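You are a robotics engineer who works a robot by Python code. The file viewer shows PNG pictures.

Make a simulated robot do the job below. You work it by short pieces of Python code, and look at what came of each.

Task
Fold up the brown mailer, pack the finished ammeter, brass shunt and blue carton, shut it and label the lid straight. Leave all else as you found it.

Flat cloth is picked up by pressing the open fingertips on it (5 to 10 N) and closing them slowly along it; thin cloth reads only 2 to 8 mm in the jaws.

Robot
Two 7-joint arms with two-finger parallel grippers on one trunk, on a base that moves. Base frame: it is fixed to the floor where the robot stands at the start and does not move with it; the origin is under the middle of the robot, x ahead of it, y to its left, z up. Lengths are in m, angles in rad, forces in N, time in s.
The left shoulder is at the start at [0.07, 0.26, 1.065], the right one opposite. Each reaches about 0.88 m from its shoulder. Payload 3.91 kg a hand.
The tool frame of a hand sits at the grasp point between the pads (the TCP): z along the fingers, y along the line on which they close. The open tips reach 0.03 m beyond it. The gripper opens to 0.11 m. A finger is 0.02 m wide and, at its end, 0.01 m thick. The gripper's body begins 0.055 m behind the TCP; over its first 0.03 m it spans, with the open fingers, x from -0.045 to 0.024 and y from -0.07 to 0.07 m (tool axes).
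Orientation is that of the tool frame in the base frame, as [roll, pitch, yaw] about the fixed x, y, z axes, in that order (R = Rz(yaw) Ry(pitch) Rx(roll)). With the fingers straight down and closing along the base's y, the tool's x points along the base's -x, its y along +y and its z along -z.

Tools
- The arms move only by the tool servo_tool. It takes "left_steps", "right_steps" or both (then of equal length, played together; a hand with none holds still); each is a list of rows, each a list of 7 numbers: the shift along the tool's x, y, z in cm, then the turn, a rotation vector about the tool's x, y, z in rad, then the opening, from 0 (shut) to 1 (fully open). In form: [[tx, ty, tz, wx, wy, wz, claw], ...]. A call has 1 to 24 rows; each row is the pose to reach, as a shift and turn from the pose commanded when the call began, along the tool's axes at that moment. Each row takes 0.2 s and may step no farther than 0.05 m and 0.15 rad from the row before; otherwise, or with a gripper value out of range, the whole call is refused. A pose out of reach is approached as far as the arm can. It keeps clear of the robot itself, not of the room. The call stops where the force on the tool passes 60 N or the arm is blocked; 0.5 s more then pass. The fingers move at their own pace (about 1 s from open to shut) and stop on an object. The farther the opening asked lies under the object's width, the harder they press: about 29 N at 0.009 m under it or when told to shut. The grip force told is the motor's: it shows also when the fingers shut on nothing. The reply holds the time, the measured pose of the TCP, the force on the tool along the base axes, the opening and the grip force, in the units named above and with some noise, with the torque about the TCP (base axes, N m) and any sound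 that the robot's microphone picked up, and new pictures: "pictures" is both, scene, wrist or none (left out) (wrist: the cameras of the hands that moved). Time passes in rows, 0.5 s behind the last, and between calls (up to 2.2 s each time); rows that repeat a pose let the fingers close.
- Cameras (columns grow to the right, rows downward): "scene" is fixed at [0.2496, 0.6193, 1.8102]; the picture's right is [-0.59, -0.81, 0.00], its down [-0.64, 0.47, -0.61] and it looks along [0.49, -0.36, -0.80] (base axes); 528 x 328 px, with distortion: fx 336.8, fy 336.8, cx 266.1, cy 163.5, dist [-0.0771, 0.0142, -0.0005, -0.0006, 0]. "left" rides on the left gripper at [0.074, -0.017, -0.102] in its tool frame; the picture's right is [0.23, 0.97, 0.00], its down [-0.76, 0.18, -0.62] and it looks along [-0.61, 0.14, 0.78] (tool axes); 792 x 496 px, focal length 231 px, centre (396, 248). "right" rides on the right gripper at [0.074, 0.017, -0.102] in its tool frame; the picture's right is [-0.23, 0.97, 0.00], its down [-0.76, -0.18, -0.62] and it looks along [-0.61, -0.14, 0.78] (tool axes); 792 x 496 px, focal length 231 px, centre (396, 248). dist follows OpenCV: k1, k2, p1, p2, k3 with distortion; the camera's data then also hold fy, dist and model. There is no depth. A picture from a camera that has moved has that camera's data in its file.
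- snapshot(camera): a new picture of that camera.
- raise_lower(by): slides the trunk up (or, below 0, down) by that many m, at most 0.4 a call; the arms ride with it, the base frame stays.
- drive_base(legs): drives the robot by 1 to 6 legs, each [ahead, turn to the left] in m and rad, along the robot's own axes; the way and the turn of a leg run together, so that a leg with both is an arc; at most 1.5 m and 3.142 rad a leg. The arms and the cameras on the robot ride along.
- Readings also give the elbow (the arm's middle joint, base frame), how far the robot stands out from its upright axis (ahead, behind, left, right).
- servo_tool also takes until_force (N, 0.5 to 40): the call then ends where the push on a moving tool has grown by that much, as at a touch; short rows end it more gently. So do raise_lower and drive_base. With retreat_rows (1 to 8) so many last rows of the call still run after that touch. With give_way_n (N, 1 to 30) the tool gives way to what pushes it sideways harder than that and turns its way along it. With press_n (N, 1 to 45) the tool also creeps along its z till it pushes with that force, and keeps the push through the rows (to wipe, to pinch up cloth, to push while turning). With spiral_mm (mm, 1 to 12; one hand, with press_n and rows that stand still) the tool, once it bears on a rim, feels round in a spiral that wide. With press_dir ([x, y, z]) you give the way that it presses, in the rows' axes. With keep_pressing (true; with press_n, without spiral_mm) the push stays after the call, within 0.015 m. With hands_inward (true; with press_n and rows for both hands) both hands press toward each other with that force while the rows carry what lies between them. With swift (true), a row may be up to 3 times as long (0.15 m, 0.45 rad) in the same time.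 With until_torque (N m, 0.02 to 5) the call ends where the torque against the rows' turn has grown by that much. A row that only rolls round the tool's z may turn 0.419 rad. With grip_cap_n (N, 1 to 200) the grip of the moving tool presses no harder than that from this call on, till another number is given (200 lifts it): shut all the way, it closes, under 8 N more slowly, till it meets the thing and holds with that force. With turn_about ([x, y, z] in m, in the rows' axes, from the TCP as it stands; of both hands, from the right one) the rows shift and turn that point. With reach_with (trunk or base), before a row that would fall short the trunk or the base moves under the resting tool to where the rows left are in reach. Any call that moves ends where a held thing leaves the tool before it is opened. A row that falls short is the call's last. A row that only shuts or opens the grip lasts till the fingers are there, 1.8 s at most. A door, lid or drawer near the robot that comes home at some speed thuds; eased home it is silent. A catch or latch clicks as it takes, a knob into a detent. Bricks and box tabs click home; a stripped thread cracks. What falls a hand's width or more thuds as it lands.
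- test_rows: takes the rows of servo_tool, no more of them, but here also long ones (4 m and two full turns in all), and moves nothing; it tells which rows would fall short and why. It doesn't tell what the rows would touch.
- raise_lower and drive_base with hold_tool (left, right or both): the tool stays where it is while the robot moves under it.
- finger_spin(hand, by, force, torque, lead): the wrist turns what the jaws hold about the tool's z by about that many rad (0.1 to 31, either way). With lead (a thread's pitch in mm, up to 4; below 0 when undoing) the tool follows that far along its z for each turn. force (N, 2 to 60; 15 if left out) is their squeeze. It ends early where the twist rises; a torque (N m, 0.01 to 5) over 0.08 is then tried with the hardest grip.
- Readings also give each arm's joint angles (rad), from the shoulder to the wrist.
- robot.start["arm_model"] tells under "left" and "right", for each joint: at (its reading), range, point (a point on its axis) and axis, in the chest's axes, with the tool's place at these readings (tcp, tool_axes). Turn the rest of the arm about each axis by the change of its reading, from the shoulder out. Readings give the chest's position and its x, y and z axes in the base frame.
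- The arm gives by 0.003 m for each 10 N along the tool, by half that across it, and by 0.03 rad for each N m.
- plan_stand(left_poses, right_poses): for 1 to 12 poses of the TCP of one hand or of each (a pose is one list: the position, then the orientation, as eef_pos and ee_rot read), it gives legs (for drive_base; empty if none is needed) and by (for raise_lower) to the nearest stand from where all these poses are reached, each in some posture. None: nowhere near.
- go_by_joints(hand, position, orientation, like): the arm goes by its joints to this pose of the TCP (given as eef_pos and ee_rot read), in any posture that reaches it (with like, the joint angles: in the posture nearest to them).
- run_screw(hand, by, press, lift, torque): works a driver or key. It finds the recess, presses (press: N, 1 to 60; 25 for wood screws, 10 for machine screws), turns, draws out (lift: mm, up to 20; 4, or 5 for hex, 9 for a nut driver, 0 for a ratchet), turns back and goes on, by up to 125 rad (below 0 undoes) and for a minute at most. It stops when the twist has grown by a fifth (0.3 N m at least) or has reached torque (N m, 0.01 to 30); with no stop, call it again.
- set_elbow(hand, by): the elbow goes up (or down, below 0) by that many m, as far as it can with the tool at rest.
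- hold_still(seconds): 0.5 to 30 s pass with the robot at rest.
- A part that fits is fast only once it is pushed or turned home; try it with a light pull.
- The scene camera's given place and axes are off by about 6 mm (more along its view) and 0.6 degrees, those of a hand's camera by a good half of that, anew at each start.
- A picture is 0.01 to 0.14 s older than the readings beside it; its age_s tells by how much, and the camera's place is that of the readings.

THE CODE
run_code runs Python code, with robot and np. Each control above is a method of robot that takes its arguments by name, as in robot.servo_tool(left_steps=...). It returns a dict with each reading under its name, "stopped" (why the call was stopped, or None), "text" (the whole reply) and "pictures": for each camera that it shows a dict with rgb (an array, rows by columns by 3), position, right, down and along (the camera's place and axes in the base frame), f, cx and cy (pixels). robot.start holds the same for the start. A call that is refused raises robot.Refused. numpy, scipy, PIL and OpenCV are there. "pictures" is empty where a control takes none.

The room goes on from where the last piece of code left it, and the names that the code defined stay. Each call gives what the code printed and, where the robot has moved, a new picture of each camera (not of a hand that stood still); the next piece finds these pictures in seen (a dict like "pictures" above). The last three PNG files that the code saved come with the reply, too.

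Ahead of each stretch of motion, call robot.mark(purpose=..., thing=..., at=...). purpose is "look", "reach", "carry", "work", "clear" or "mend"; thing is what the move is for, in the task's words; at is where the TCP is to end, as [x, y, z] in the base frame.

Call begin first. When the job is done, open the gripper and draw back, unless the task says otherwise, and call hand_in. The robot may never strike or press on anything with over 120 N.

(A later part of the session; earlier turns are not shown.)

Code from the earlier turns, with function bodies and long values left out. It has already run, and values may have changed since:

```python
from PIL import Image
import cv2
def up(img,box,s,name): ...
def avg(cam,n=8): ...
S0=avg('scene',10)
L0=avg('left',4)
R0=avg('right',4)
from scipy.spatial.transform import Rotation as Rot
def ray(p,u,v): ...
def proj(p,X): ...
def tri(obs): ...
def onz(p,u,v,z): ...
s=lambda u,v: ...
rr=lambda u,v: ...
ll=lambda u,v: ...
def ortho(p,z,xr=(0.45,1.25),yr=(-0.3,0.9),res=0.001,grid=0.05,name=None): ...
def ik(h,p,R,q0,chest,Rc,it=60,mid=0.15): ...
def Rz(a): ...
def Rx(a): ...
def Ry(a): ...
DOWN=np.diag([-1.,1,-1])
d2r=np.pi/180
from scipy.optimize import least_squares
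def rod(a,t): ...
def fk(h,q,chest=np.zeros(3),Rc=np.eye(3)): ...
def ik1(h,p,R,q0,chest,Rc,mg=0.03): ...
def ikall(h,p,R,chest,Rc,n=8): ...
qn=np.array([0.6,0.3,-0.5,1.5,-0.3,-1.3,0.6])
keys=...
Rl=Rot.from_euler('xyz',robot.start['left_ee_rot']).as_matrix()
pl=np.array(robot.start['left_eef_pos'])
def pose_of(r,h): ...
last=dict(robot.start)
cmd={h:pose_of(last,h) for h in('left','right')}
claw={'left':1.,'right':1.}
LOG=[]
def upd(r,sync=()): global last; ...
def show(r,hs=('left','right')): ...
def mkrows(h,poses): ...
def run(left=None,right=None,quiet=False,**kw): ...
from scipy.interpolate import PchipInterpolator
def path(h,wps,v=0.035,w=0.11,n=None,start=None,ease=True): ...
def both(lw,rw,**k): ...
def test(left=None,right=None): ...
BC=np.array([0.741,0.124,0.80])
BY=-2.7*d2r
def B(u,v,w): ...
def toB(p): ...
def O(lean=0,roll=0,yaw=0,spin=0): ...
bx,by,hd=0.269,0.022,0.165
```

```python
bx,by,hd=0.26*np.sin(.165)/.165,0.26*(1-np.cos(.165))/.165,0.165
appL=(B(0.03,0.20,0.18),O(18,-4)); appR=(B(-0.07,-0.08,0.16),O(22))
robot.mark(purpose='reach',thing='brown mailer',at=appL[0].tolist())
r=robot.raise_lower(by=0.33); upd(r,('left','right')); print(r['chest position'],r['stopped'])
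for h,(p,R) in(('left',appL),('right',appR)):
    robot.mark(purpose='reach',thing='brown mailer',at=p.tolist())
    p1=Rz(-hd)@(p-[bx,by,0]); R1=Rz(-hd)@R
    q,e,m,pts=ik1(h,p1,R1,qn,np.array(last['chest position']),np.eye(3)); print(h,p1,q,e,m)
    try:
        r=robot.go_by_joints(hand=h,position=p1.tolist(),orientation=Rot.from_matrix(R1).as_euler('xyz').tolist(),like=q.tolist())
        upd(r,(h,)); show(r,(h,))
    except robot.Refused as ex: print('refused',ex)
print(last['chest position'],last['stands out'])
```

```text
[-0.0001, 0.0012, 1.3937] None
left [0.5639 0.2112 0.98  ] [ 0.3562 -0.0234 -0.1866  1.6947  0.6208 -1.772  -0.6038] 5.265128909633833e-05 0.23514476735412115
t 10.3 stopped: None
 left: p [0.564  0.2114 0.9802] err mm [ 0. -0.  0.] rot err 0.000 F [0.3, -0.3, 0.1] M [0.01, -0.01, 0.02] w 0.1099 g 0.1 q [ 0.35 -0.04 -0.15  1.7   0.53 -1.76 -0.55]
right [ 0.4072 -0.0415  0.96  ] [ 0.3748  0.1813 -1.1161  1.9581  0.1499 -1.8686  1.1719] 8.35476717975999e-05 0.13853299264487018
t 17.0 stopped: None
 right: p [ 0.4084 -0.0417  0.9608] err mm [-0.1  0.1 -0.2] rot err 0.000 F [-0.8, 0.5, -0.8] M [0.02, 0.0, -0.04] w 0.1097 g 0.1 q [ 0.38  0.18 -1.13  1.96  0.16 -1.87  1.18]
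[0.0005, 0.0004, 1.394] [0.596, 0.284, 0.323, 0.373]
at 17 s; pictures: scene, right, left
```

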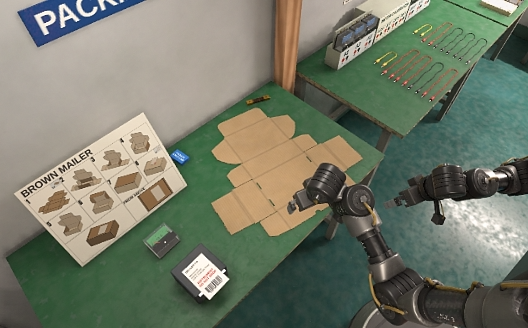

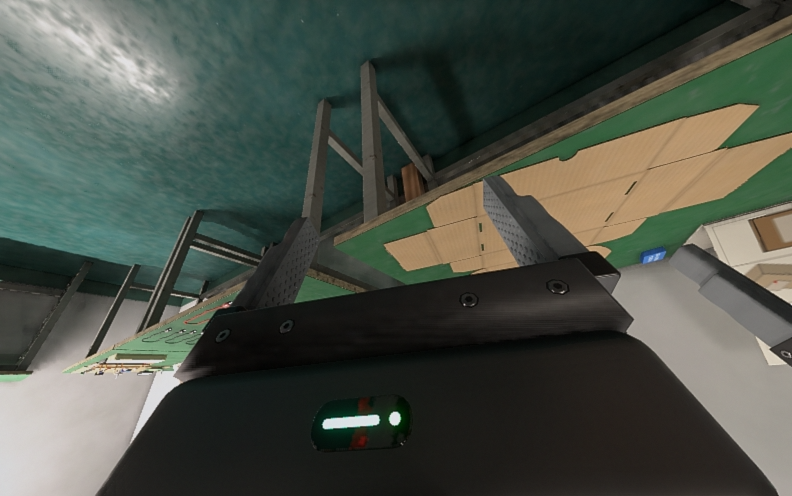

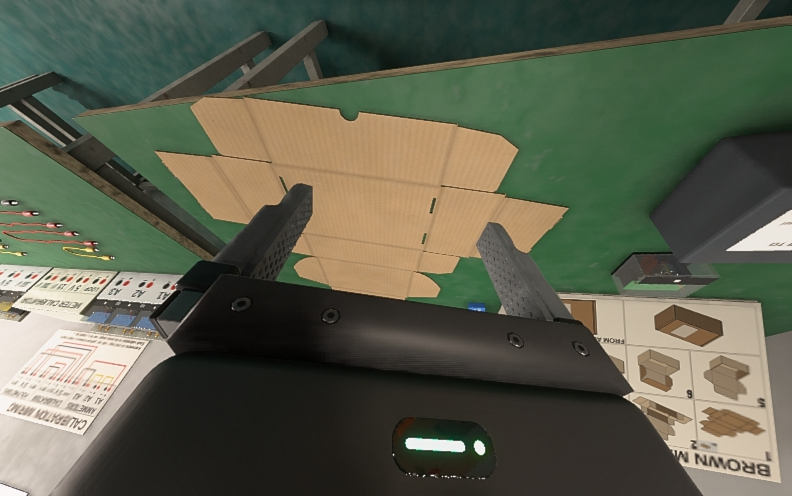

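```python
S1=avg('scene',3); L1=avg('left',4); R1=avg('right',4); ST1=dict(last)
robot.mark(purpose='reach',thing='brown mailer',at=appL[0].tolist())
r=robot.drive_base(legs=[[0.26,0.165]]); upd(r,('left','right')); show(r); print(r['robot x, y, heading'],r['chest position'],r['chest axes'])
S2=avg('scene',4); L2=avg('left',6); R2=avg('right',6); ST2=dict(last)
up(L2['rgb'],(0,0,792,400),2,'a.png'); up(R2['rgb'],(0,0,792,400),2,'b.png')
```

```text
t 19.0 stopped: None
 left: p [0.779  0.3224 0.9799] err mm [-0.1  0.1  0.1] rot err 0.000 F [-0.3, 0.3, 0.4] M [0.02, -0.01, 0.0] w 0.1099 g 0.2 q [ 0.35 -0.03 -0.17  1.7   0.58 -1.76 -0.59]
 right: p [0.6661 0.0474 0.9606] err mm [-0.1  0.   0. ] rot err 0.000 F [-0.8, 0.0, 0.0] M [0.0, 0.02, -0.02] w 0.1097 g 0.0 q [ 0.38  0.18 -1.13  1.96  0.16 -1.87  1.18]
[0.26, 0.0217, 0.167] [0.2574, 0.0212, 1.3953] [[0.9866, 0.1633, 0.0019], [-0.1633, 0.9866, 0.0002], [-0.0018, -0.0005, 1.0]]
at 19 s; pictures: scene, right, left, a.png, b.png
```

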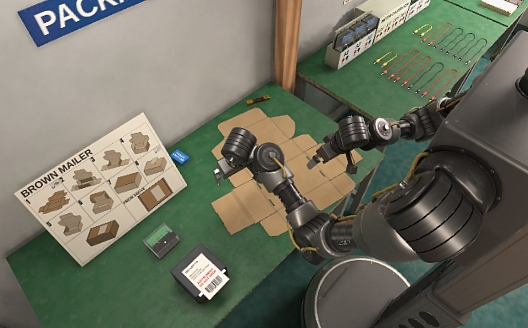

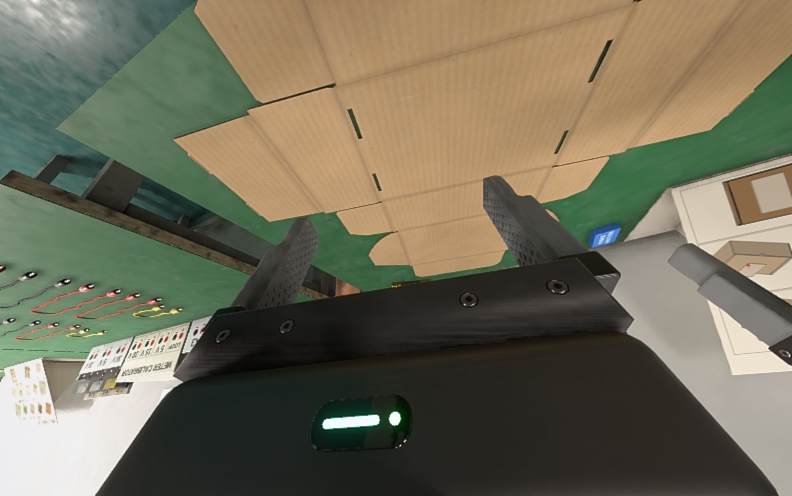

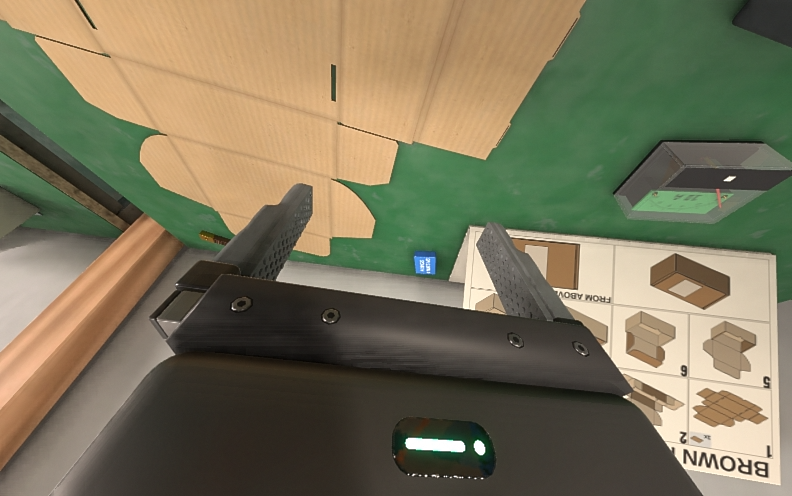

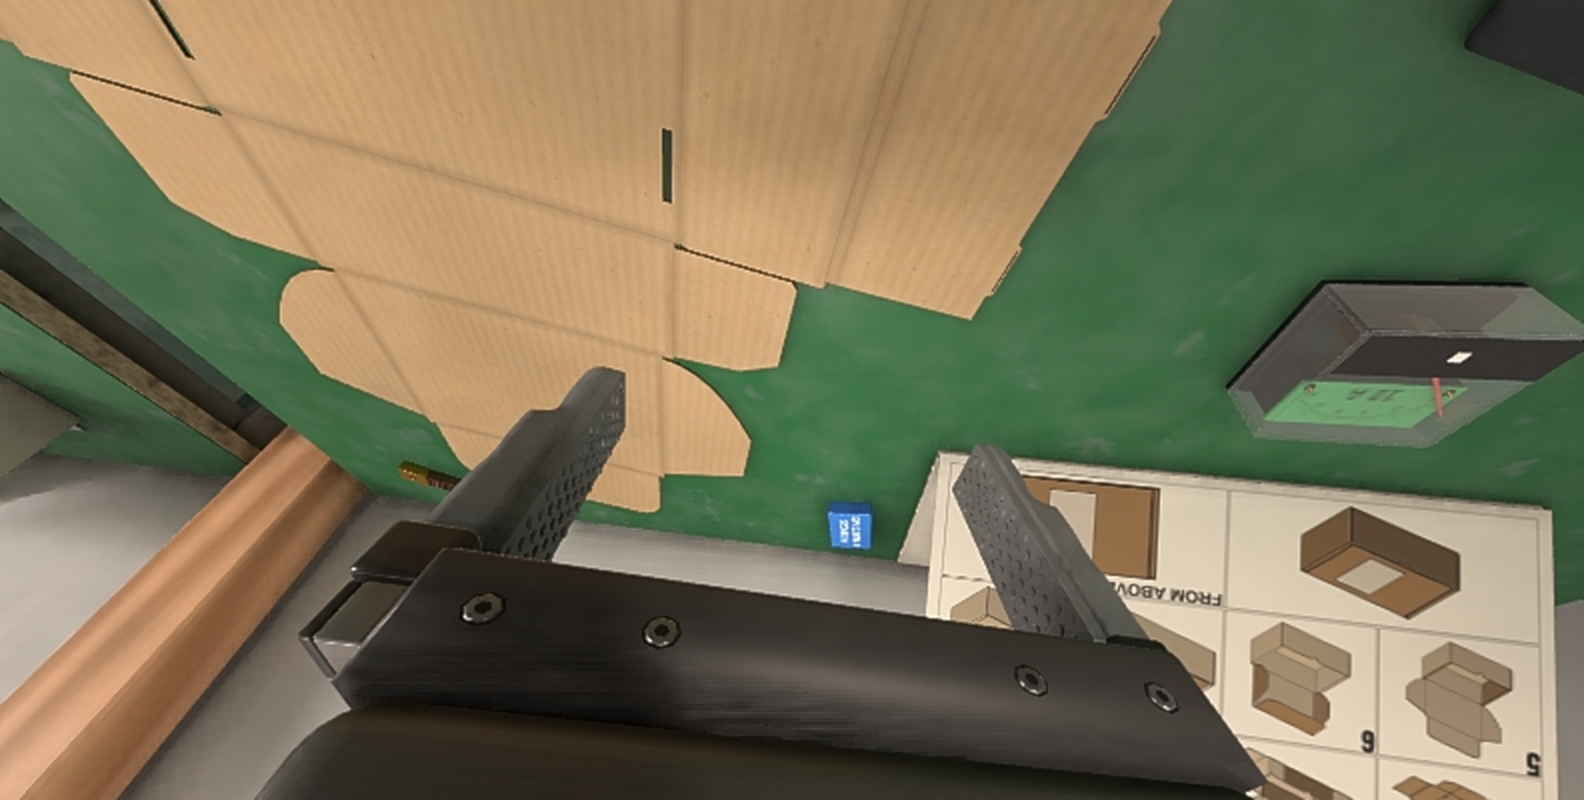

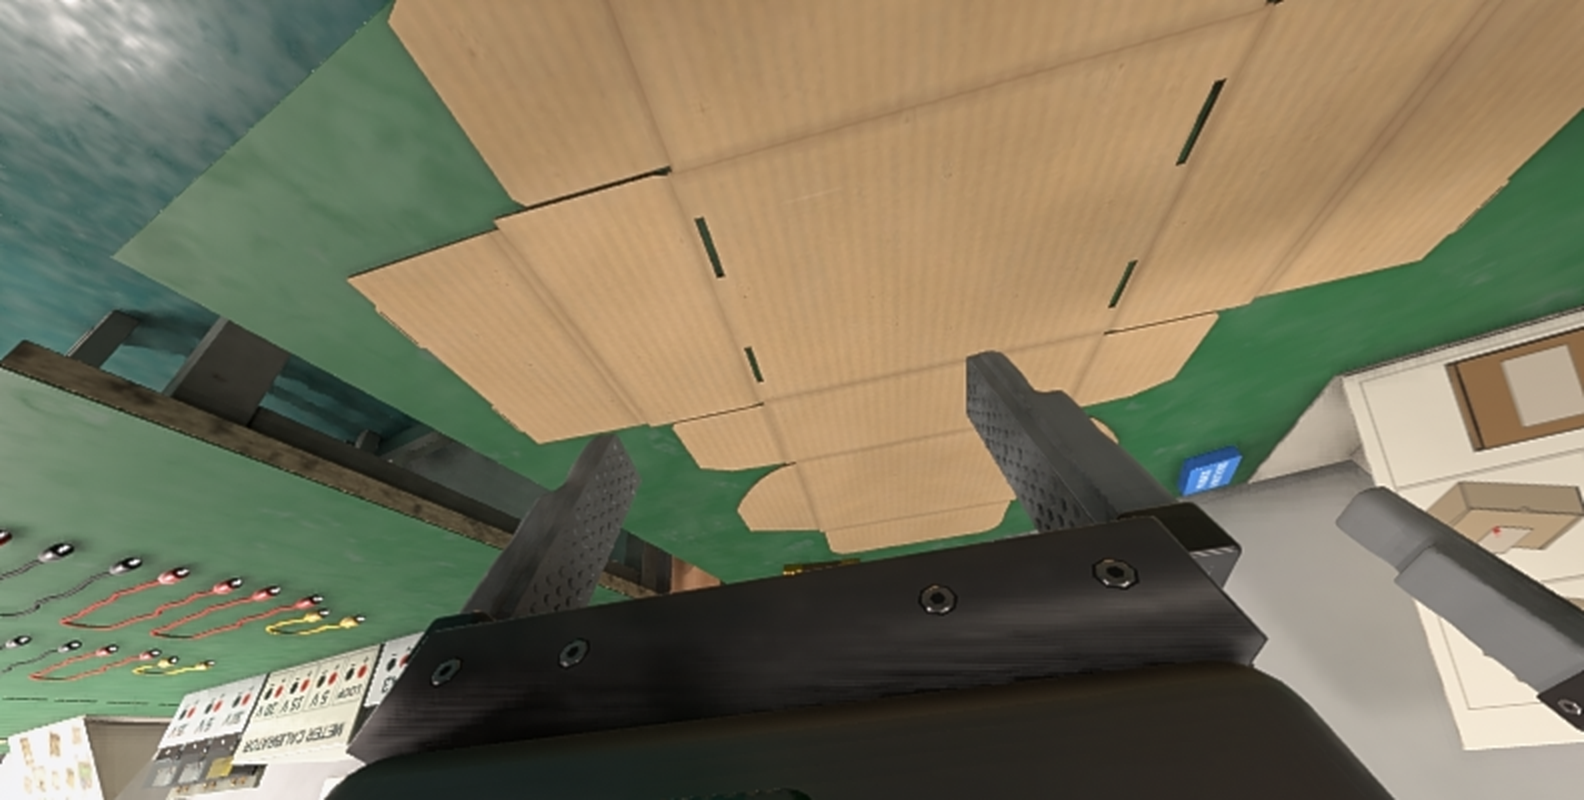

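```python
def avg(cam,n=6):
    ps=[robot.snapshot(camera=cam)['pictures'][cam] for i in range(n)]
    p=dict(ps[-1]); p['rgb']=np.clip(np.mean([x['rgb'].astype(np.float32) for x in ps],0),0,255).astype(np.uint8)
    for k in('position','right','down','along'): p[k]=np.mean([x[k] for x in ps],0)
    p['sd']=np.std([x['position'] for x in ps],0); p['cam']=cam
    return p
L2=avg('left',8); R2=avg('right',8); print(L2['sd'],R2['sd'])
for p,c in((S0,'scene'),(S1,'scene'),(L0,'left'),(L1,'left'),(R0,'right'),(R1,'right')): p['cam']=c
CAL={c:np.zeros(6) for c in('scene','left','right')}
def cal(p,c=None,extra=None):
    x=(CAL[p['cam']] if c is None else c)+(0 if extra is None else extra)
    M=np.array([p['right'],p['down'],p['along']],float).T; U,_,Vt=np.linalg.svd(M); M=U@Vt
    q=dict(p); q['position']=np.array(p['position'])+M@x[:3]; M=M@Rot.from_rotvec(x[3:]).as_matrix()
    q['right'],q['down'],q['along']=M.T; return q
V={'S0':S0,'L0':L0,'L1':L1,'L2':L2,'R0':R0,'R1':R1,'R2':R2}
xr=(0.53,1.2);yr=(-0.22,0.48)
ims=[ortho(V[k],0.803,xr,yr,0.001) for k in('L1','L2','R1','R2')]
Image.fromarray(np.vstack([np.hstack(ims[:2]),np.hstack(ims[2:])])).save('a.png')
```

```text
[0. 0. 0.] [0. 0. 0.]
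at 19 s; pictures: a.png
```

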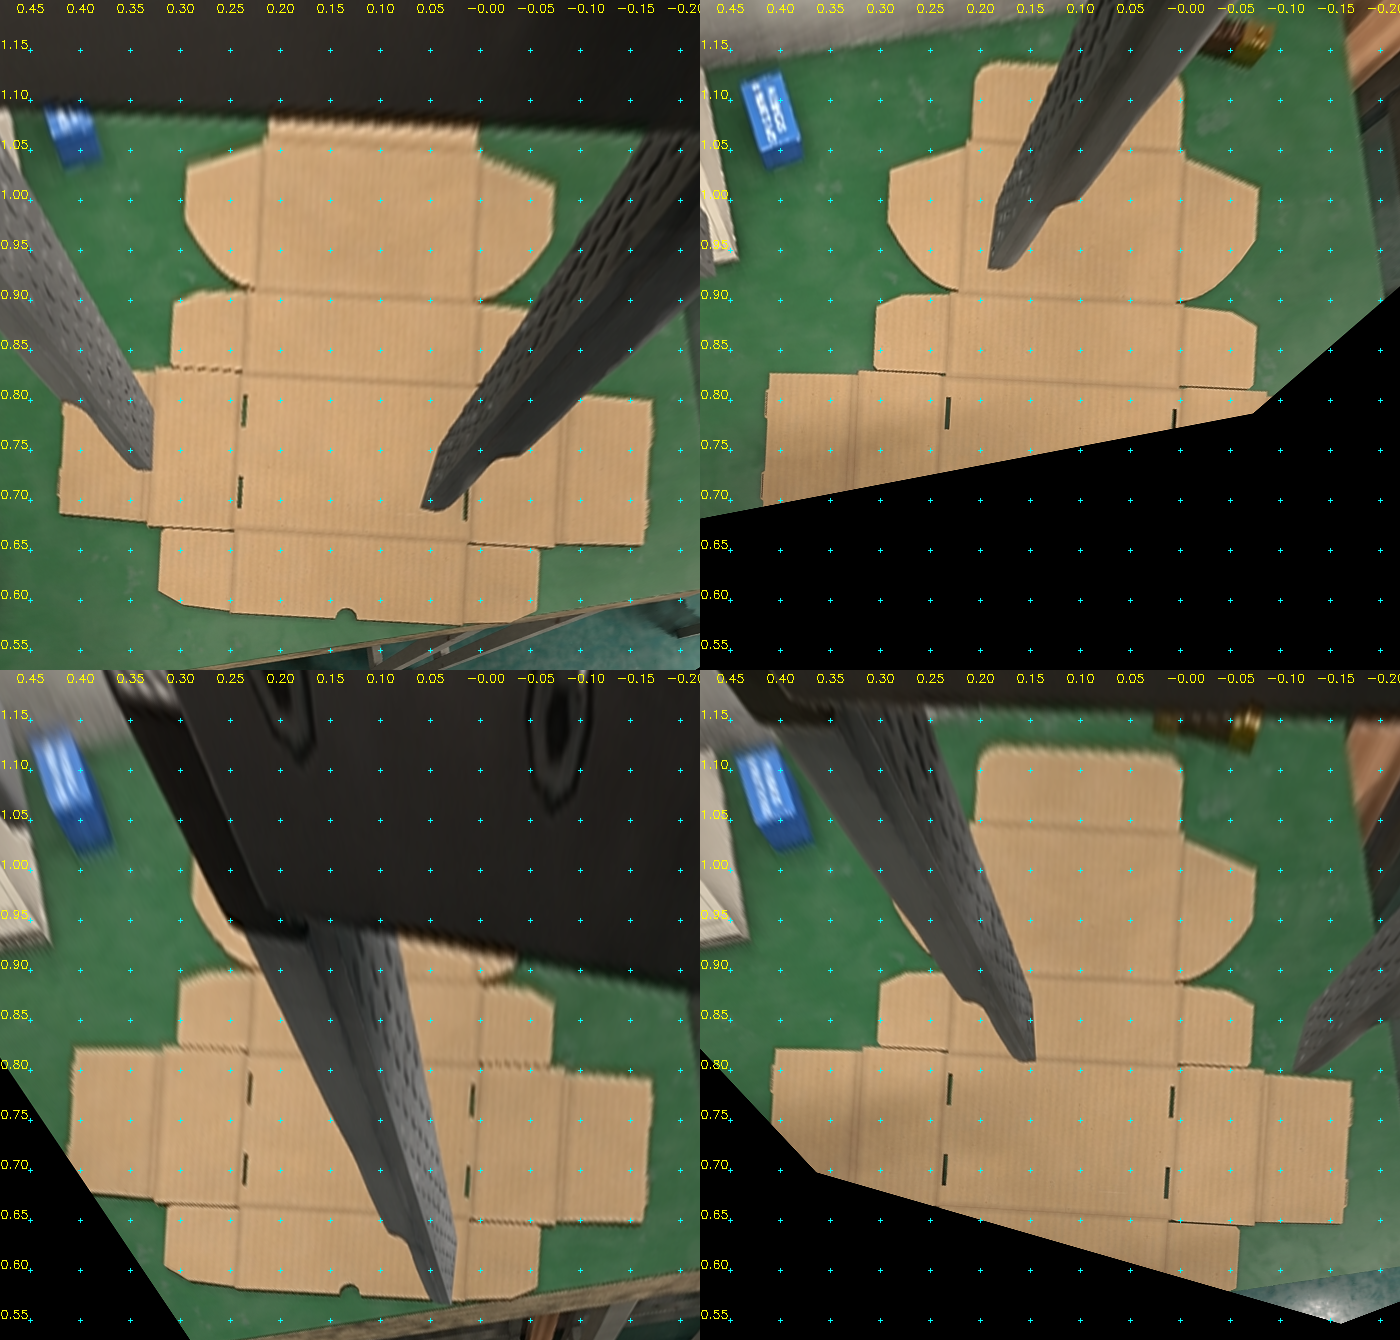

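```python
FT=[(0.790,0.236),(0.708,0.240),(0.695,0.014),(0.777,0.009),(0.588,0.134),(0.686,0.421),(0.826,0.411),(0.656,-0.163),(0.80,-0.172),(0.895,0.306),(0.875,-0.075),(1.032,0.292),(1.012,-0.077),(0.61,0.322),(0.59,-0.057),(1.055,0.214),(1.045,-0.002),(0.668,0.322),(0.652,-0.06),(0.83,0.31),(0.812,-0.075),(1.13,0.195),(1.122,0.005)]
def patch(p,x,y,z,hw,res=0.0005):
    im=ortho(p,z,(x-hw,x+hw-1e-9),(y-hw,y+hw-1e-9),res,grid=0).astype(np.float32)
    return cv2.GaussianBlur(im[...,0]-0.0*im[...,1],(0,0),3)
def match(ref,p,x,y,z,sr,thr=0.93):
    T=patch(ref,x,y,z,0.022); I=patch(p,x,y,z,0.022+sr)
    if I.min()<1: 
        pass
    M=cv2.matchTemplate(I,T,cv2.TM_CCOEFF_NORMED); _,mx,_,(c,r_)=cv2.minMaxLoc(M)
    if mx<thr or c in(0,M.shape[1]-1) or r_ in (0,M.shape[0]-1): return None
    if I[r_:r_+T.shape[0],c:c+T.shape[1]].min()<3: return None
    return np.array([x+sr-r_*0.0005,y+sr-c*0.0005,z])
def collect(z,sr,pts,thr):
    obs=[]; ref=cal(S0)
    for i,(x,y) in enumerate(pts):
        obs.append(('S0',i,proj(ref,[x,y,z])[0]))
        for k in V:
            if k=='S0':continue
            pk=cal(V[k]); X=match(ref,pk,x,y,z,sr,thr)
            if X is not None: obs.append((k,i,proj(pk,X)[0]))
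    return obs
pts0=[(x+0.011,y+0.011) for x,y in FT]
obs=collect(0.803,0.028,pts0,0.9)
from collections import Counter
print(Counter(o[0] for o in obs))
up(R0['rgb'],(240,190,370,320),8,'a.png'); up(R0['rgb'],(455,160,585,290),8,'b.png')
```

```text
Counter({'S0': 23, 'L1': 17, 'R2': 16, 'R1': 14, 'L2': 11, 'R0': 10, 'L0': 9})
at 19 s; pictures: a.png, b.png
```

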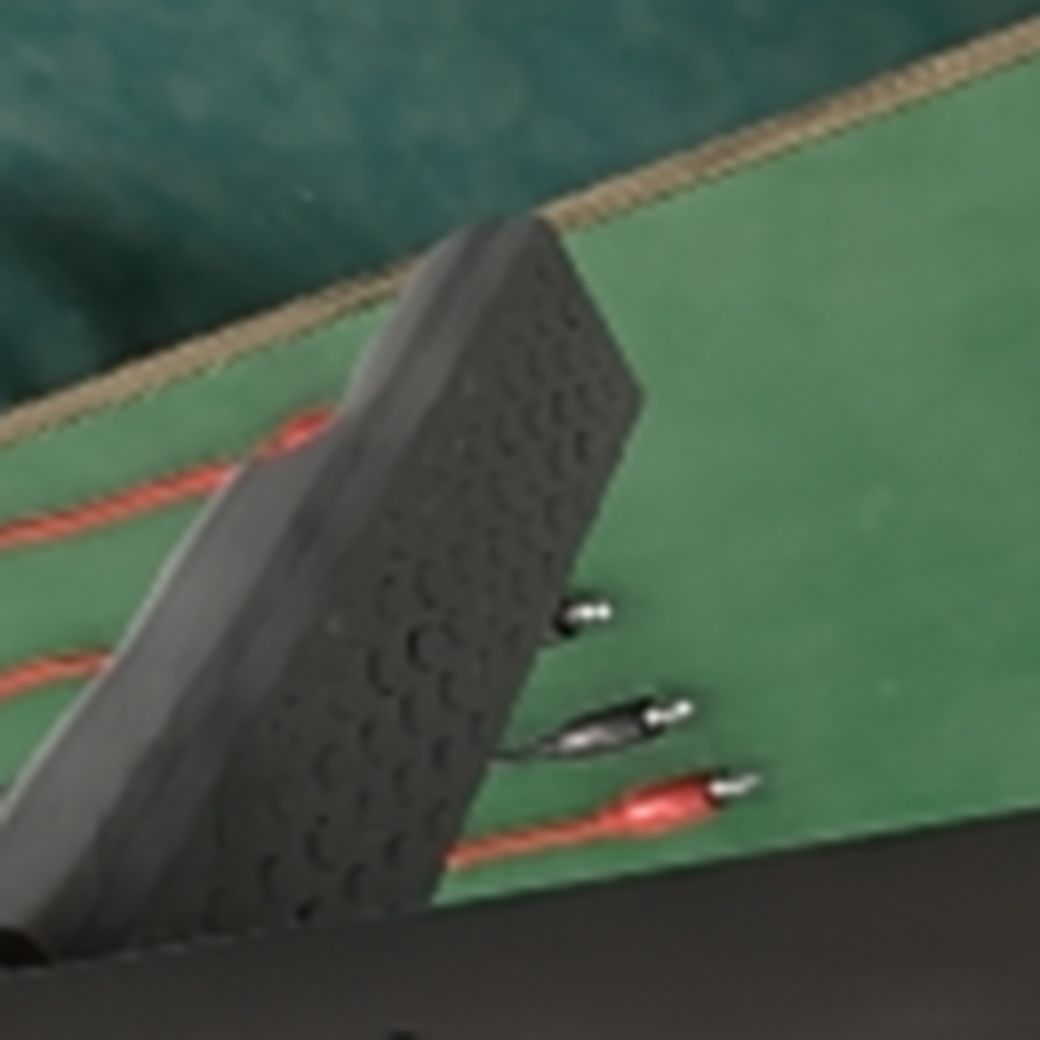

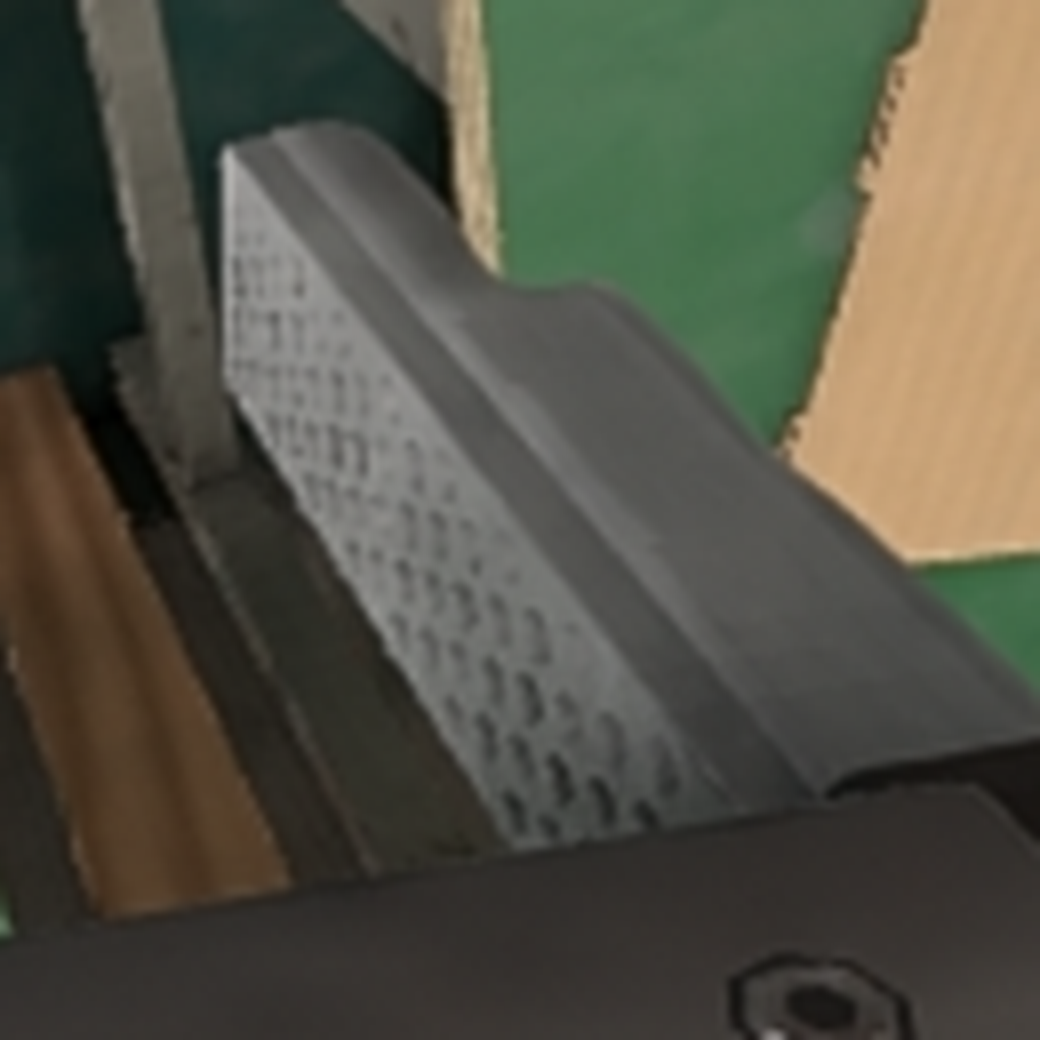

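```python
tipobs={'left':[((.01,-.055),(312.9,186.3)),((-.01,-.055),(312.9,213.5)),((.01,.055),(489.4,222.1)),((-.01,.055),(476.3,244.4))],
'right':[((.01,-.055),(240+545/8,190+213/8)),((-.01,-.055),(240+646/8,190+395/8)),((.01,.055),(455+226/8,160+145/8)),((-.01,.055),(455+225/8,160+385/8))]}
wv=[k for k in V if k!='S0']
def BA(obs,pts):
    n=len(pts)
    def unpack(x): return {'scene':x[0:6],'left':x[6:12],'right':x[12:18]},x[18],x[19:21],x[21:21+36].reshape(6,6),x[57:].reshape(n,2)
    def f(x):
        C,z,tz,E,Q=unpack(x); res=[]
        cs={k:cal(V[k],C[V[k]['cam']],E[wv.index(k)] if k in wv else None) for k in V}
        for k,i,uv in obs: res+=list((proj(cs[k],[*Q[i],z])[0]-uv)/0.5)
        for h,p in(('left',L0),('right',R0)):
            P_,R=pose_of(robot.start,h); c=cal(p,C[h])
            for (a,b),uv in tipobs[h]: res+=list((proj(c,P_+R@np.array([a*(1+tz[1]),b,0.03+tz[0]]))[0]-uv)/0.7)
        res+=list(C['scene']/[.006,.006,.01,.01,.01,.01])+list(C['left']/([.003]*3+[.006]*3))+list(C['right']/([.003]*3+[.006]*3))+list((E/([.0004]*3+[.001]*3)).ravel())+[tz[0]/0.001,tz[1]/0.05]
        return np.array(res)
    x0=np.r_[CAL['scene'],CAL['left'],CAL['right'],0.803,0,0,np.zeros(36),np.ravel(pts)]
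    s_=least_squares(f,x0,loss='soft_l1',x_scale=0.001,max_nfev=40); C,z,tz,E,Q=unpack(s_.x)
    rr_=s_.fun[:2*len(obs)]*0.5; print('z',z,'tz',tz,'median px',np.median(np.abs(rr_)),'max',np.abs(rr_).max(),'tips',(s_.fun[2*len(obs):2*len(obs)+16]*0.7).round(1)); print(C); print(E*1000)
    return C,z,Q
C,ZB,Q=BA(obs,pts0); CAL.update(C)
obs=collect(ZB,0.005,Q,0.95); print(Counter(o[0] for o in obs)); C,ZB,Q=BA(obs,Q); CAL.update(C); print(Q[:5])
```

```text
z 0.8022529557042501 tz [-0.0006 -0.0494] median px 0.0970437074974484 max 15.30357685480061 tips [ 0.5 -0.1  0.4  0.8 -0.7 -0.4 -0.3  0.3 -0.1  0.  -0.1  0.4 -0.   0.1  0.1 -1.2]
{'scene': array([ 0.0018, -0.0031,  0.0025, -0.0059,  0.0167,  0.0043]), 'left': array([-0.0018, -0.0018,  0.003 ,  0.0057, -0.0068,  0.0078]), 'right': array([ 0.0007,  0.0021,  0.0031,  0.0032, -0.0006,  0.0038])}
[[-0.119  -0.1567 -0.127   0.5368 -0.5787  1.3335]
 [ 0.0582 -0.0734 -0.4975 -0.0073  0.0927 -0.4836]
 [ 0.0151 -0.0063  0.1854 -0.122   0.307  -0.1862]
 [ 0.1112  0.2873 -0.0696 -0.5362  0.3399  1.1978]
 [ 0.2929 -0.3652 -0.0232  0.8926  0.4962 -0.5614]
 [-0.2928  0.1458  0.2724 -0.179  -0.9646 -0.0378]]
Counter({'S0': 23, 'L1': 15, 'R1': 14, 'R2': 13, 'R0': 9, 'L2': 9, 'L0': 8})
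z 0.8022767385678227 tz [-0.0007 -0.0495] median px 0.08046654757981031 max 0.810647996341487 tips [ 0.4 -0.2  0.3  0.7 -0.7 -0.3 -0.2  0.3 -0.1 -0.  -0.1  0.3 -0.   0.2  0.1 -1.1]
{'scene': array([ 0.0021, -0.0029,  0.0014, -0.0055,  0.0163,  0.0034]), 'left': array([-0.0018, -0.0017,  0.003 ,  0.0056, -0.007 ,  0.0072]), 'right': array([ 0.0007,  0.002 ,  0.003 ,  0.0025, -0.0004,  0.0032])}
[[-0.1079 -0.1538 -0.0944  0.5694 -0.6241  1.4076]
 [ 0.0777  0.0156 -0.3916 -0.2527  0.1716 -0.8405]
 [ 0.0183 -0.0484  0.1682  0.0482  0.2882 -0.0141]
 [ 0.1069  0.2516 -0.0224 -0.5293  0.1376  1.3307]
 [ 0.2543 -0.3504 -0.0777  0.9852  0.3365 -0.3483]
 [-0.3462  0.157   0.238  -0.2361 -0.473  -0.2921]]
[[0.7837 0.2311]
 [0.7063 0.2353]
 [0.6893 0.01  ]
 [0.7715 0.0044]
 [0.5841 0.1295]]
at 19 s; pictures: none, as the robot has not moved
```

```python
def slotc(p,x,y):
    res=0.00025; im=ortho(p,ZB,(x-.025,x+.025),(y-.008,y+.008),res,grid=0).astype(float)[...,0]
    w=np.clip(np.percentile(im,60)-im-35,0,None); r_,c=np.indices(w.shape)
    return np.array([x+.025-res*(w*r_).sum()/w.sum(),y+.008-res*(w*c).sum()/w.sum()])
sl=np.array([slotc(cal(R2),*Q[i]) for i in range(4)]); print(sl, slotc(cal(L2),*Q[0]), slotc(cal(L1),*Q[1]))
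dv=(sl[0]+sl[1]-sl[2]-sl[3])/2; BY=np.arctan2(dv[1],dv[0])-np.pi/2; BC=np.r_[sl.mean(0),ZB]
print(BC,BY/d2r,np.linalg.norm(dv))
def bortho(p,w=0,ur=(-.18,.40),vr=(-.31,.31),res=0.0005,grid=0.02):
    us=np.arange(ur[1],ur[0],-res); vs=np.arange(vr[1],vr[0],-res); Vv,U=np.meshgrid(vs,us)
    Pn=BC+np.stack([U.ravel(),Vv.ravel(),np.full(U.size,w)],1)@Rz(BY).T
    uv=proj(p,Pn).reshape(*U.shape,2).astype(np.float32)-0.5
    im=cv2.remap(p['rgb'],uv[...,0],uv[...,1],cv2.INTER_CUBIC); im[((Pn-p['position'])@p['along']).reshape(U.shape)<0.01]=0
    if grid:
        U_=np.arange(np.ceil(ur[0]/grid)*grid,ur[1],grid); V_=np.arange(np.ceil(vr[0]/grid)*grid,vr[1],grid)
        for u in U_:
            r_=int(round((ur[1]-u)/res)); cv2.putText(im,'%d'%round(u*1e3),(0,r_-2),0,0.4,(255,255,0),1)
            for v in V_: cv2.drawMarker(im,(int(round((vr[1]-v)/res)),r_),(0,255,255),cv2.MARKER_CROSS,3,1)
        for v in V_: cv2.putText(im,'%d'%round(v*1e3),(int(round((vr[1]-v)/res))-12,12),0,0.4,(255,255,0),1)
    return im
def sv(im,n): Image.fromarray(im).save(n)
sv(bortho(cal(L2),ur=(-0.06,.40)),'a.png'); sv(bortho(cal(R2),ur=(-.18,.18)),'b.png'); sv(bortho(cal(L1),ur=(-.18,.1)),'c.png')
```

```text
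[[0.7861 0.2318]
 [0.7046 0.2369]
 [0.6911 0.0136]
 [0.7719 0.0085]] [0.7856 0.2309] [0.7056 0.236 ]
[0.7384 0.1227 0.8023] -3.5551890640573425 0.2237485364917596
at 19 s; pictures: a.png, b.png, c.png
```

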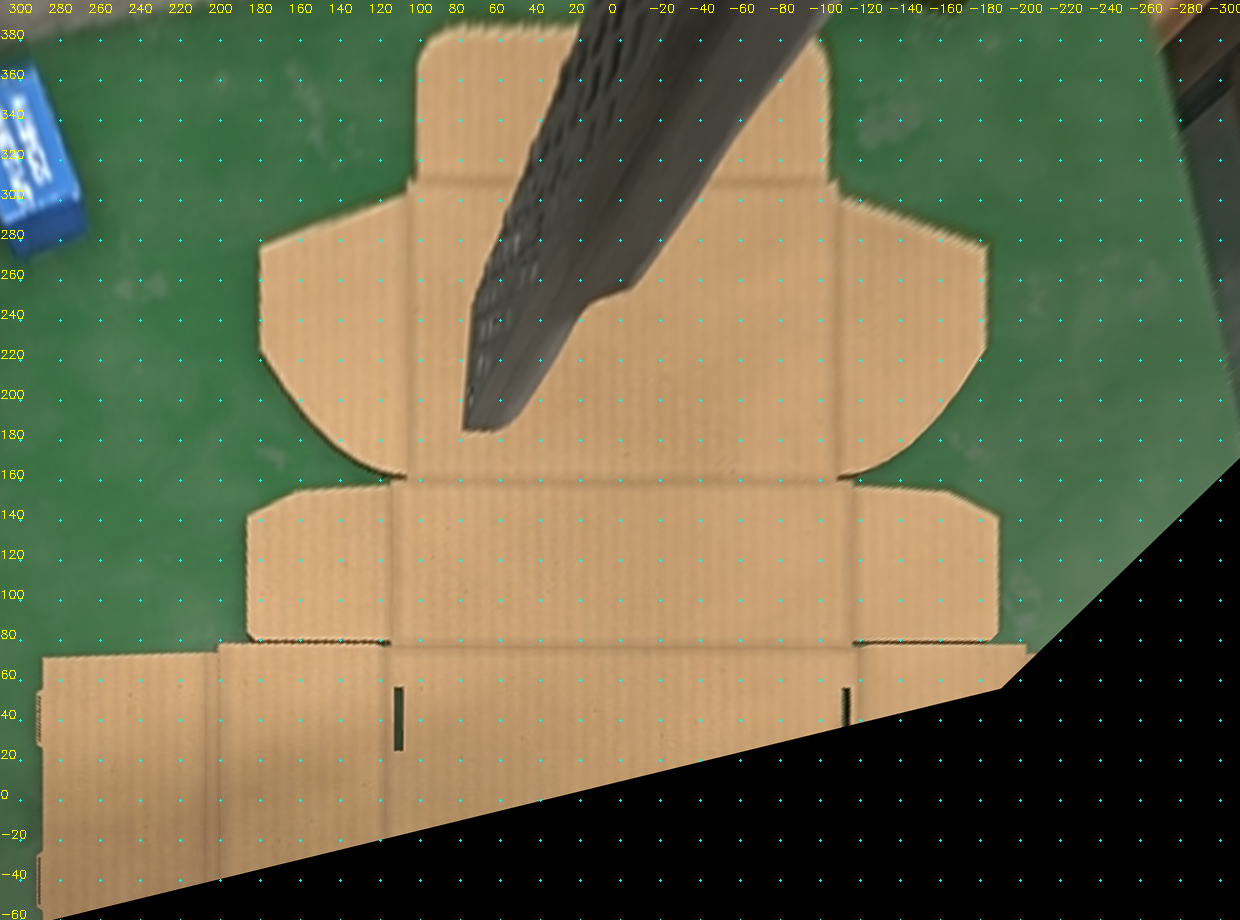

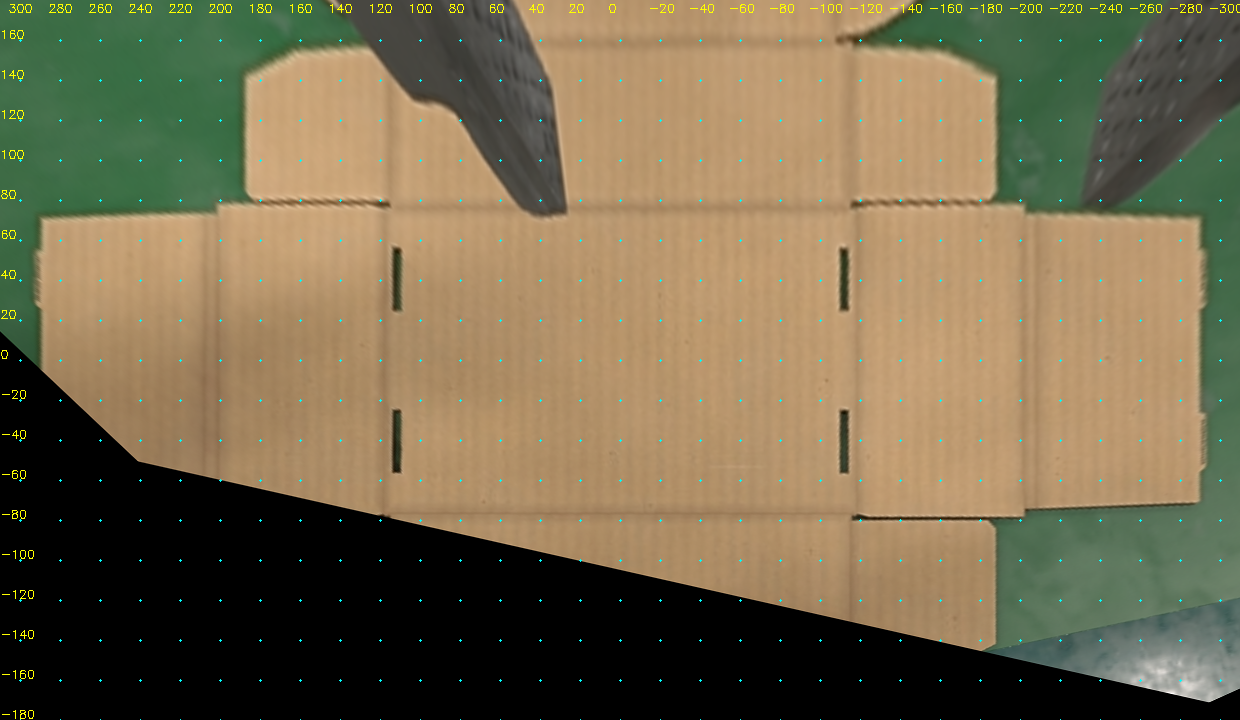

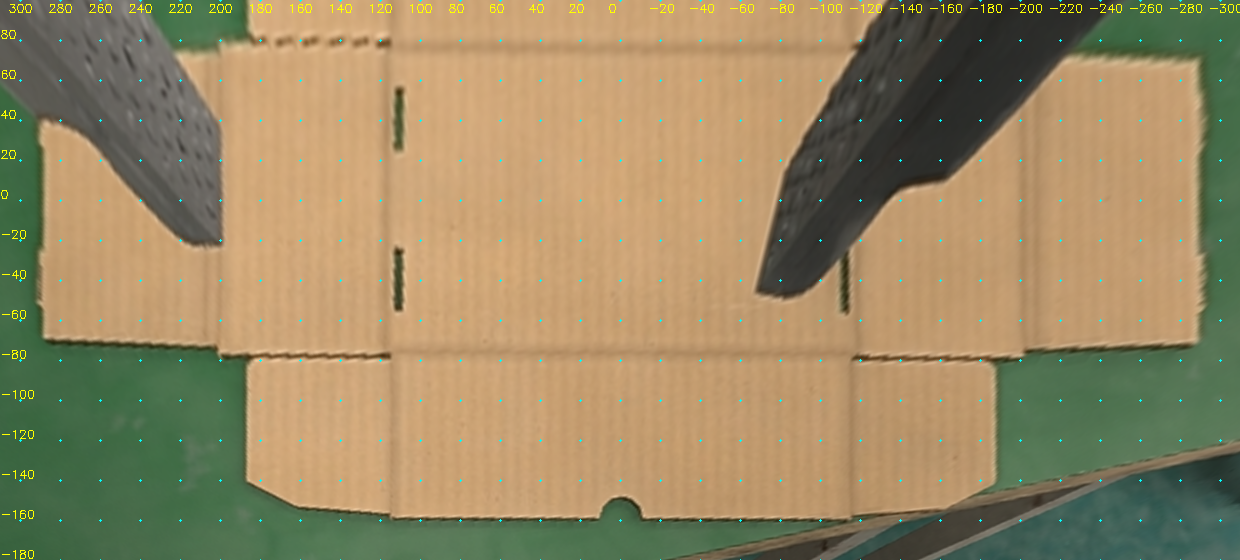

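```python
TZ=0.0293; TX=0.0095
def at(P,R,off): return np.array(P)-R@np.array(off)
RH=O(20); pRH=at(B(0.02,-0.06,0.006),RH,(TX,0,TZ))
RE=O(12,-3); opE=0.095; cE=opE/0.11; offE=(TX,opE/2,TZ)
pE=at(B(0.112,0.197,0.006),RE,offE)
P_=both([(pE+[0,0,0.04],RE,cE),(pE,RE,cE)],[(pRH+[-0.005,0,0.04],RH,0.73),(pRH,RH,0.73)],v=0.03)
test(**P_)
robot.mark(purpose='reach',thing='brown mailer',at=pE.tolist())
r=run(**P_)
robot.mark(purpose='work',thing='brown mailer',at=(pRH-[0,0,0.006]).tolist())
r=run(right=[(pRH-[0,0,0.003],RH,0.73),(pRH-[0,0,0.005],RH,0.73)]+[(pRH-[0,0,0.006],RH,0.73)]*2,press_n=15,press_dir=(RH.T@[0,0,-1]).tolist(),keep_pressing=True)
def pt(h,off,r=None):
    p,R=pose_of(r or last,h); return toB(p+R@np.array(off))
print('R tip',pt('right',(TX,0,TZ)),'L corner',pt('left',offE))
```

```text
every row is in reach
t 21.0 stopped: None
 left: p [0.8641 0.2656 0.8418] err mm [ 1.3 -0.8  0.4] rot err 0.003 F [0.4, -0.7, 0.1] M [-0.04, -0.02, 0.0] w 0.095 g 0.1 q [ 0.6  -0.23  0.05  0.81  0.37 -1.19 -0.52]
 right: p [0.7546 0.0624 0.8381] err mm [ 1.   0.8 -1. ] rot err 0.007 F [0.6, 0.1, -0.8] M [-0.03, -0.01, -0.02] w 0.0798 g 0.1 q [ 0.34  0.03 -0.89  1.37  0.15 -1.4   0.95]
  > left joints allow a turn about the tool's z of: [5.411, -0.175]
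  > right joints allow a turn about the tool's z of: [1.396, -6.283]
t 22.0 stopped: None
 right: p [0.7531 0.0617 0.834 ] err mm [-0.6 -0.3  4.4] rot err 0.000 F [0.9, -2.5, 15.9] M [-0.12, -0.01, 0.04] w 0.0798 g 0.1 q [ 0.34  0.03 -0.9   1.35  0.16 -1.39  0.96]
  > right joints allow a turn about the tool's z of: [1.222, -6.283]
R tip [ 0.0196 -0.06    0.0009] L corner [0.1131 0.1967 0.0058]
at 22 s; pictures: scene, right, left
```

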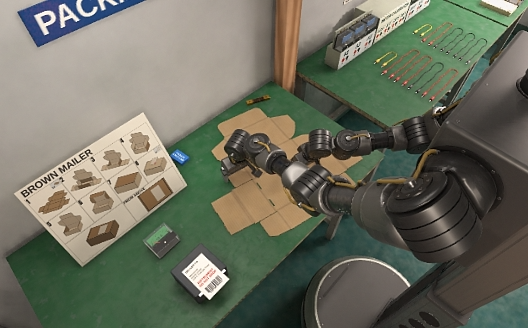

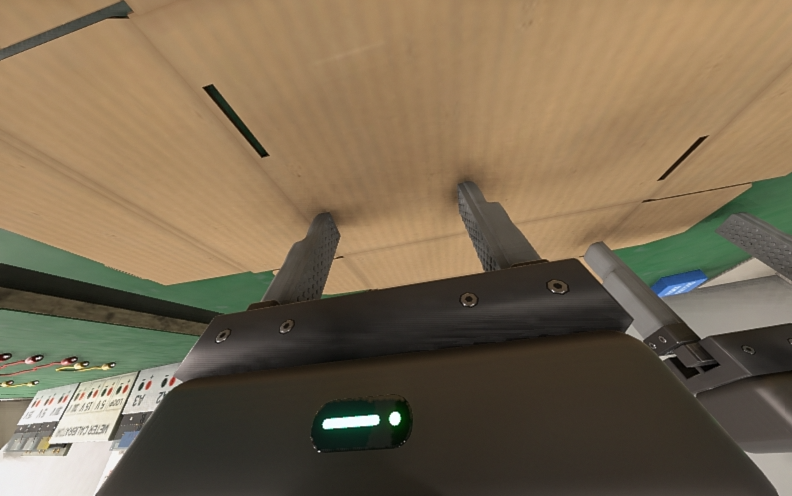

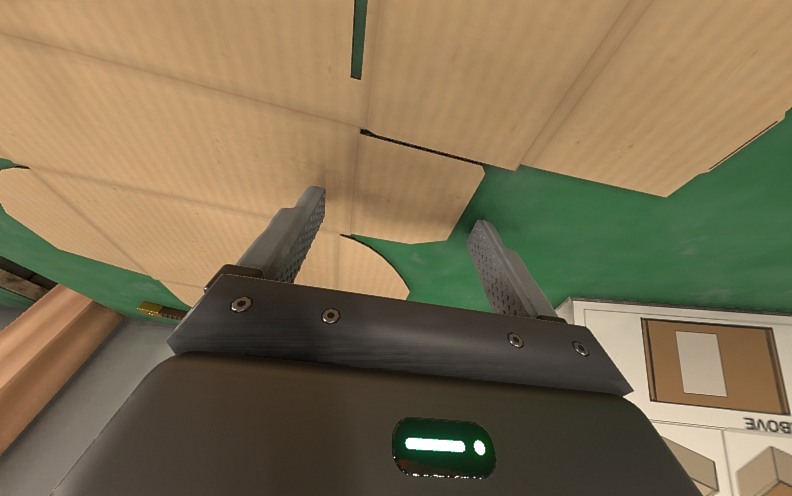

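```python
robot.mark(purpose='reach',thing='brown mailer',at=(pE-[0,0,0.008]).tolist())
r=run(left=[(at(B(0.112,0.195,w),RE,offE),RE,cE) for w in np.arange(0.003,-0.0071,-0.001)],until_force=2)
print('L corner',pt('left',offE))
```

```text
t 24.2 stopped: stopped in row 8 (left hand): the force on the tool changed by as much as was asked; the commanded pose now lies on the row's line, as far along as the tool got
 left: p [0.8636 0.264  0.8332] err mm [-0.1  0.1  0.4] rot err 0.000 F [-0.4, 0.3, 1.2] M [0.03, 0.0, 0.05] w 0.0949 g 0.1 q [ 0.61 -0.23  0.06  0.76  0.36 -1.15 -0.51]
  > left joints allow a turn about the tool's z of: [5.411, -0.175]
  > stopped in row 8 (left hand): the force on the tool changed by as much as was asked; the commanded pose now lies on the row's line, as far along as the tool got
L corner [ 0.1131  0.1948 -0.0019]
at 24 s; pictures: scene, left
```

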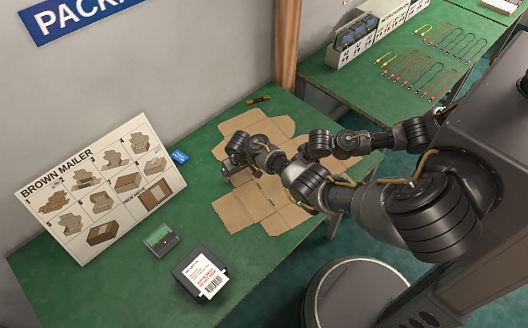

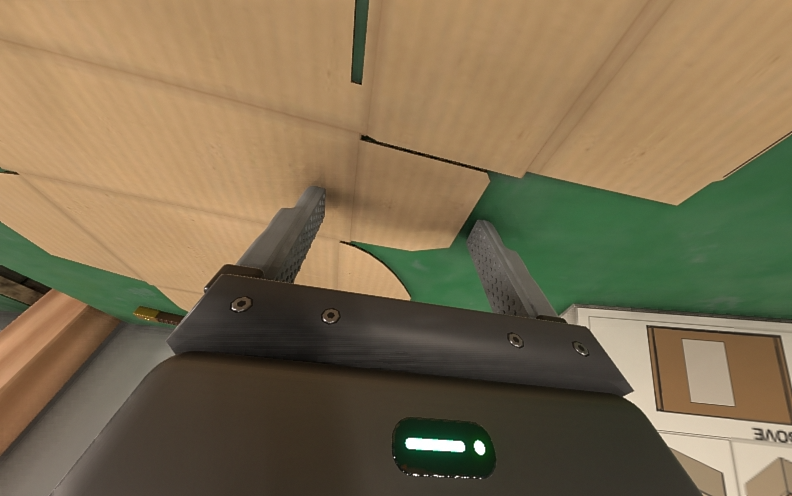

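```python
eu,ev,ew=Rz(BY).T
p0,R0_=cmd['left']
robot.mark(purpose='reach',thing='brown mailer',at=(p0-ev*0.007).tolist())
r=run(left=[(p0-ev*d+ew*0.0002,R0_,cE) for d in [0.002,0.004,0.005,0.006,0.007,0.008,0.009,0.010,0.011,0.012]],until_force=3)
print('L corner',pt('left',offE), last['right_wrist_force'])
```

```text
t 26.4 stopped: stopped in row 9 (left hand): the force on the tool changed by as much as was asked; the commanded pose now lies on the row's line, as far along as the tool got
 left: p [0.8627 0.2564 0.8342] err mm [-0.2  0.2 -0.1] rot err 0.000 F [-1.7, 1.1, -0.7] M [0.07, 0.03, 0.02] w 0.0951 g 0.6 q [ 0.61 -0.24  0.05  0.76  0.37 -1.15 -0.5 ]
  > left joints allow a turn about the tool's z of: [5.411, 0.0]
  > stopped in row 9 (left hand): the force on the tool changed by as much as was asked; the commanded pose now lies on the row's line, as far along as the tool got
L corner [ 0.1126  0.1872 -0.0008] [-0.2, -3.3, 14.8]
at 26 s; pictures: scene, left
```

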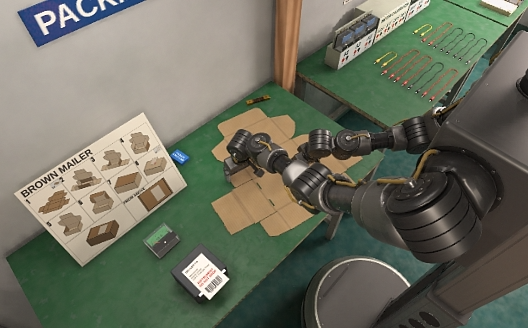

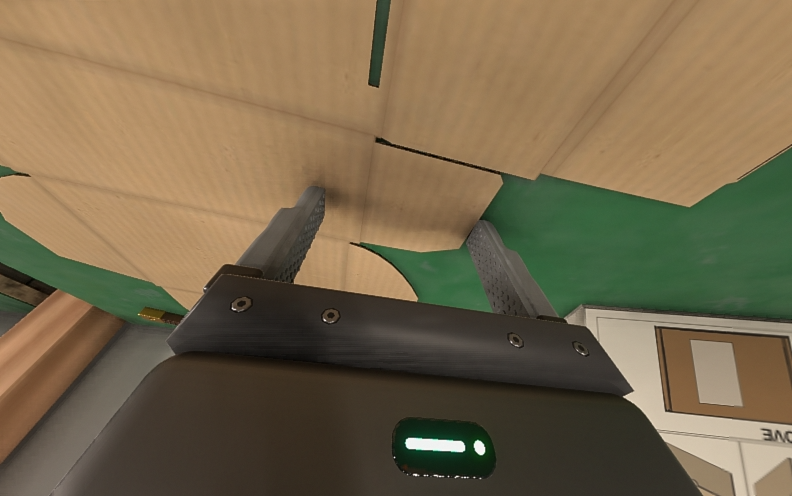

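```python
p0,R0_=cmd['left']; Le=0.0725
th=np.array([0,0,1,2,4,6,9,12,16,20,25,30,35,40])*d2r
ps=[(p0-ev*(Le*(1-np.cos(t))+0.0005)+ew*Le*np.sin(t),R0_,cE) for t in th]
robot.mark(purpose='work',thing='brown mailer',at=ps[-1][0].tolist())
r=run(left=ps,press_n=3.5,press_dir=(R0_.T@-ev).tolist())
print('L corner',pt('left',offE), last['right_wrist_force'])
```

```text
t 29.8 stopped: None
 left: p [0.8619 0.236  0.8803] err mm [-0.1  0.1  0.2] rot err 0.000 F [-0.4, 0.7, 0.5] M [-0.02, 0.01, 0.0] w 0.0947 g 0.0 q [ 0.56 -0.24 -0.09  0.97  0.44 -1.33 -0.47]
  > left joints allow a turn about the tool's z of: [5.585, 0.0]
L corner [0.1132 0.1667 0.0451] [-0.5, -3.1, 14.1]
at 30 s; pictures: scene, left
```

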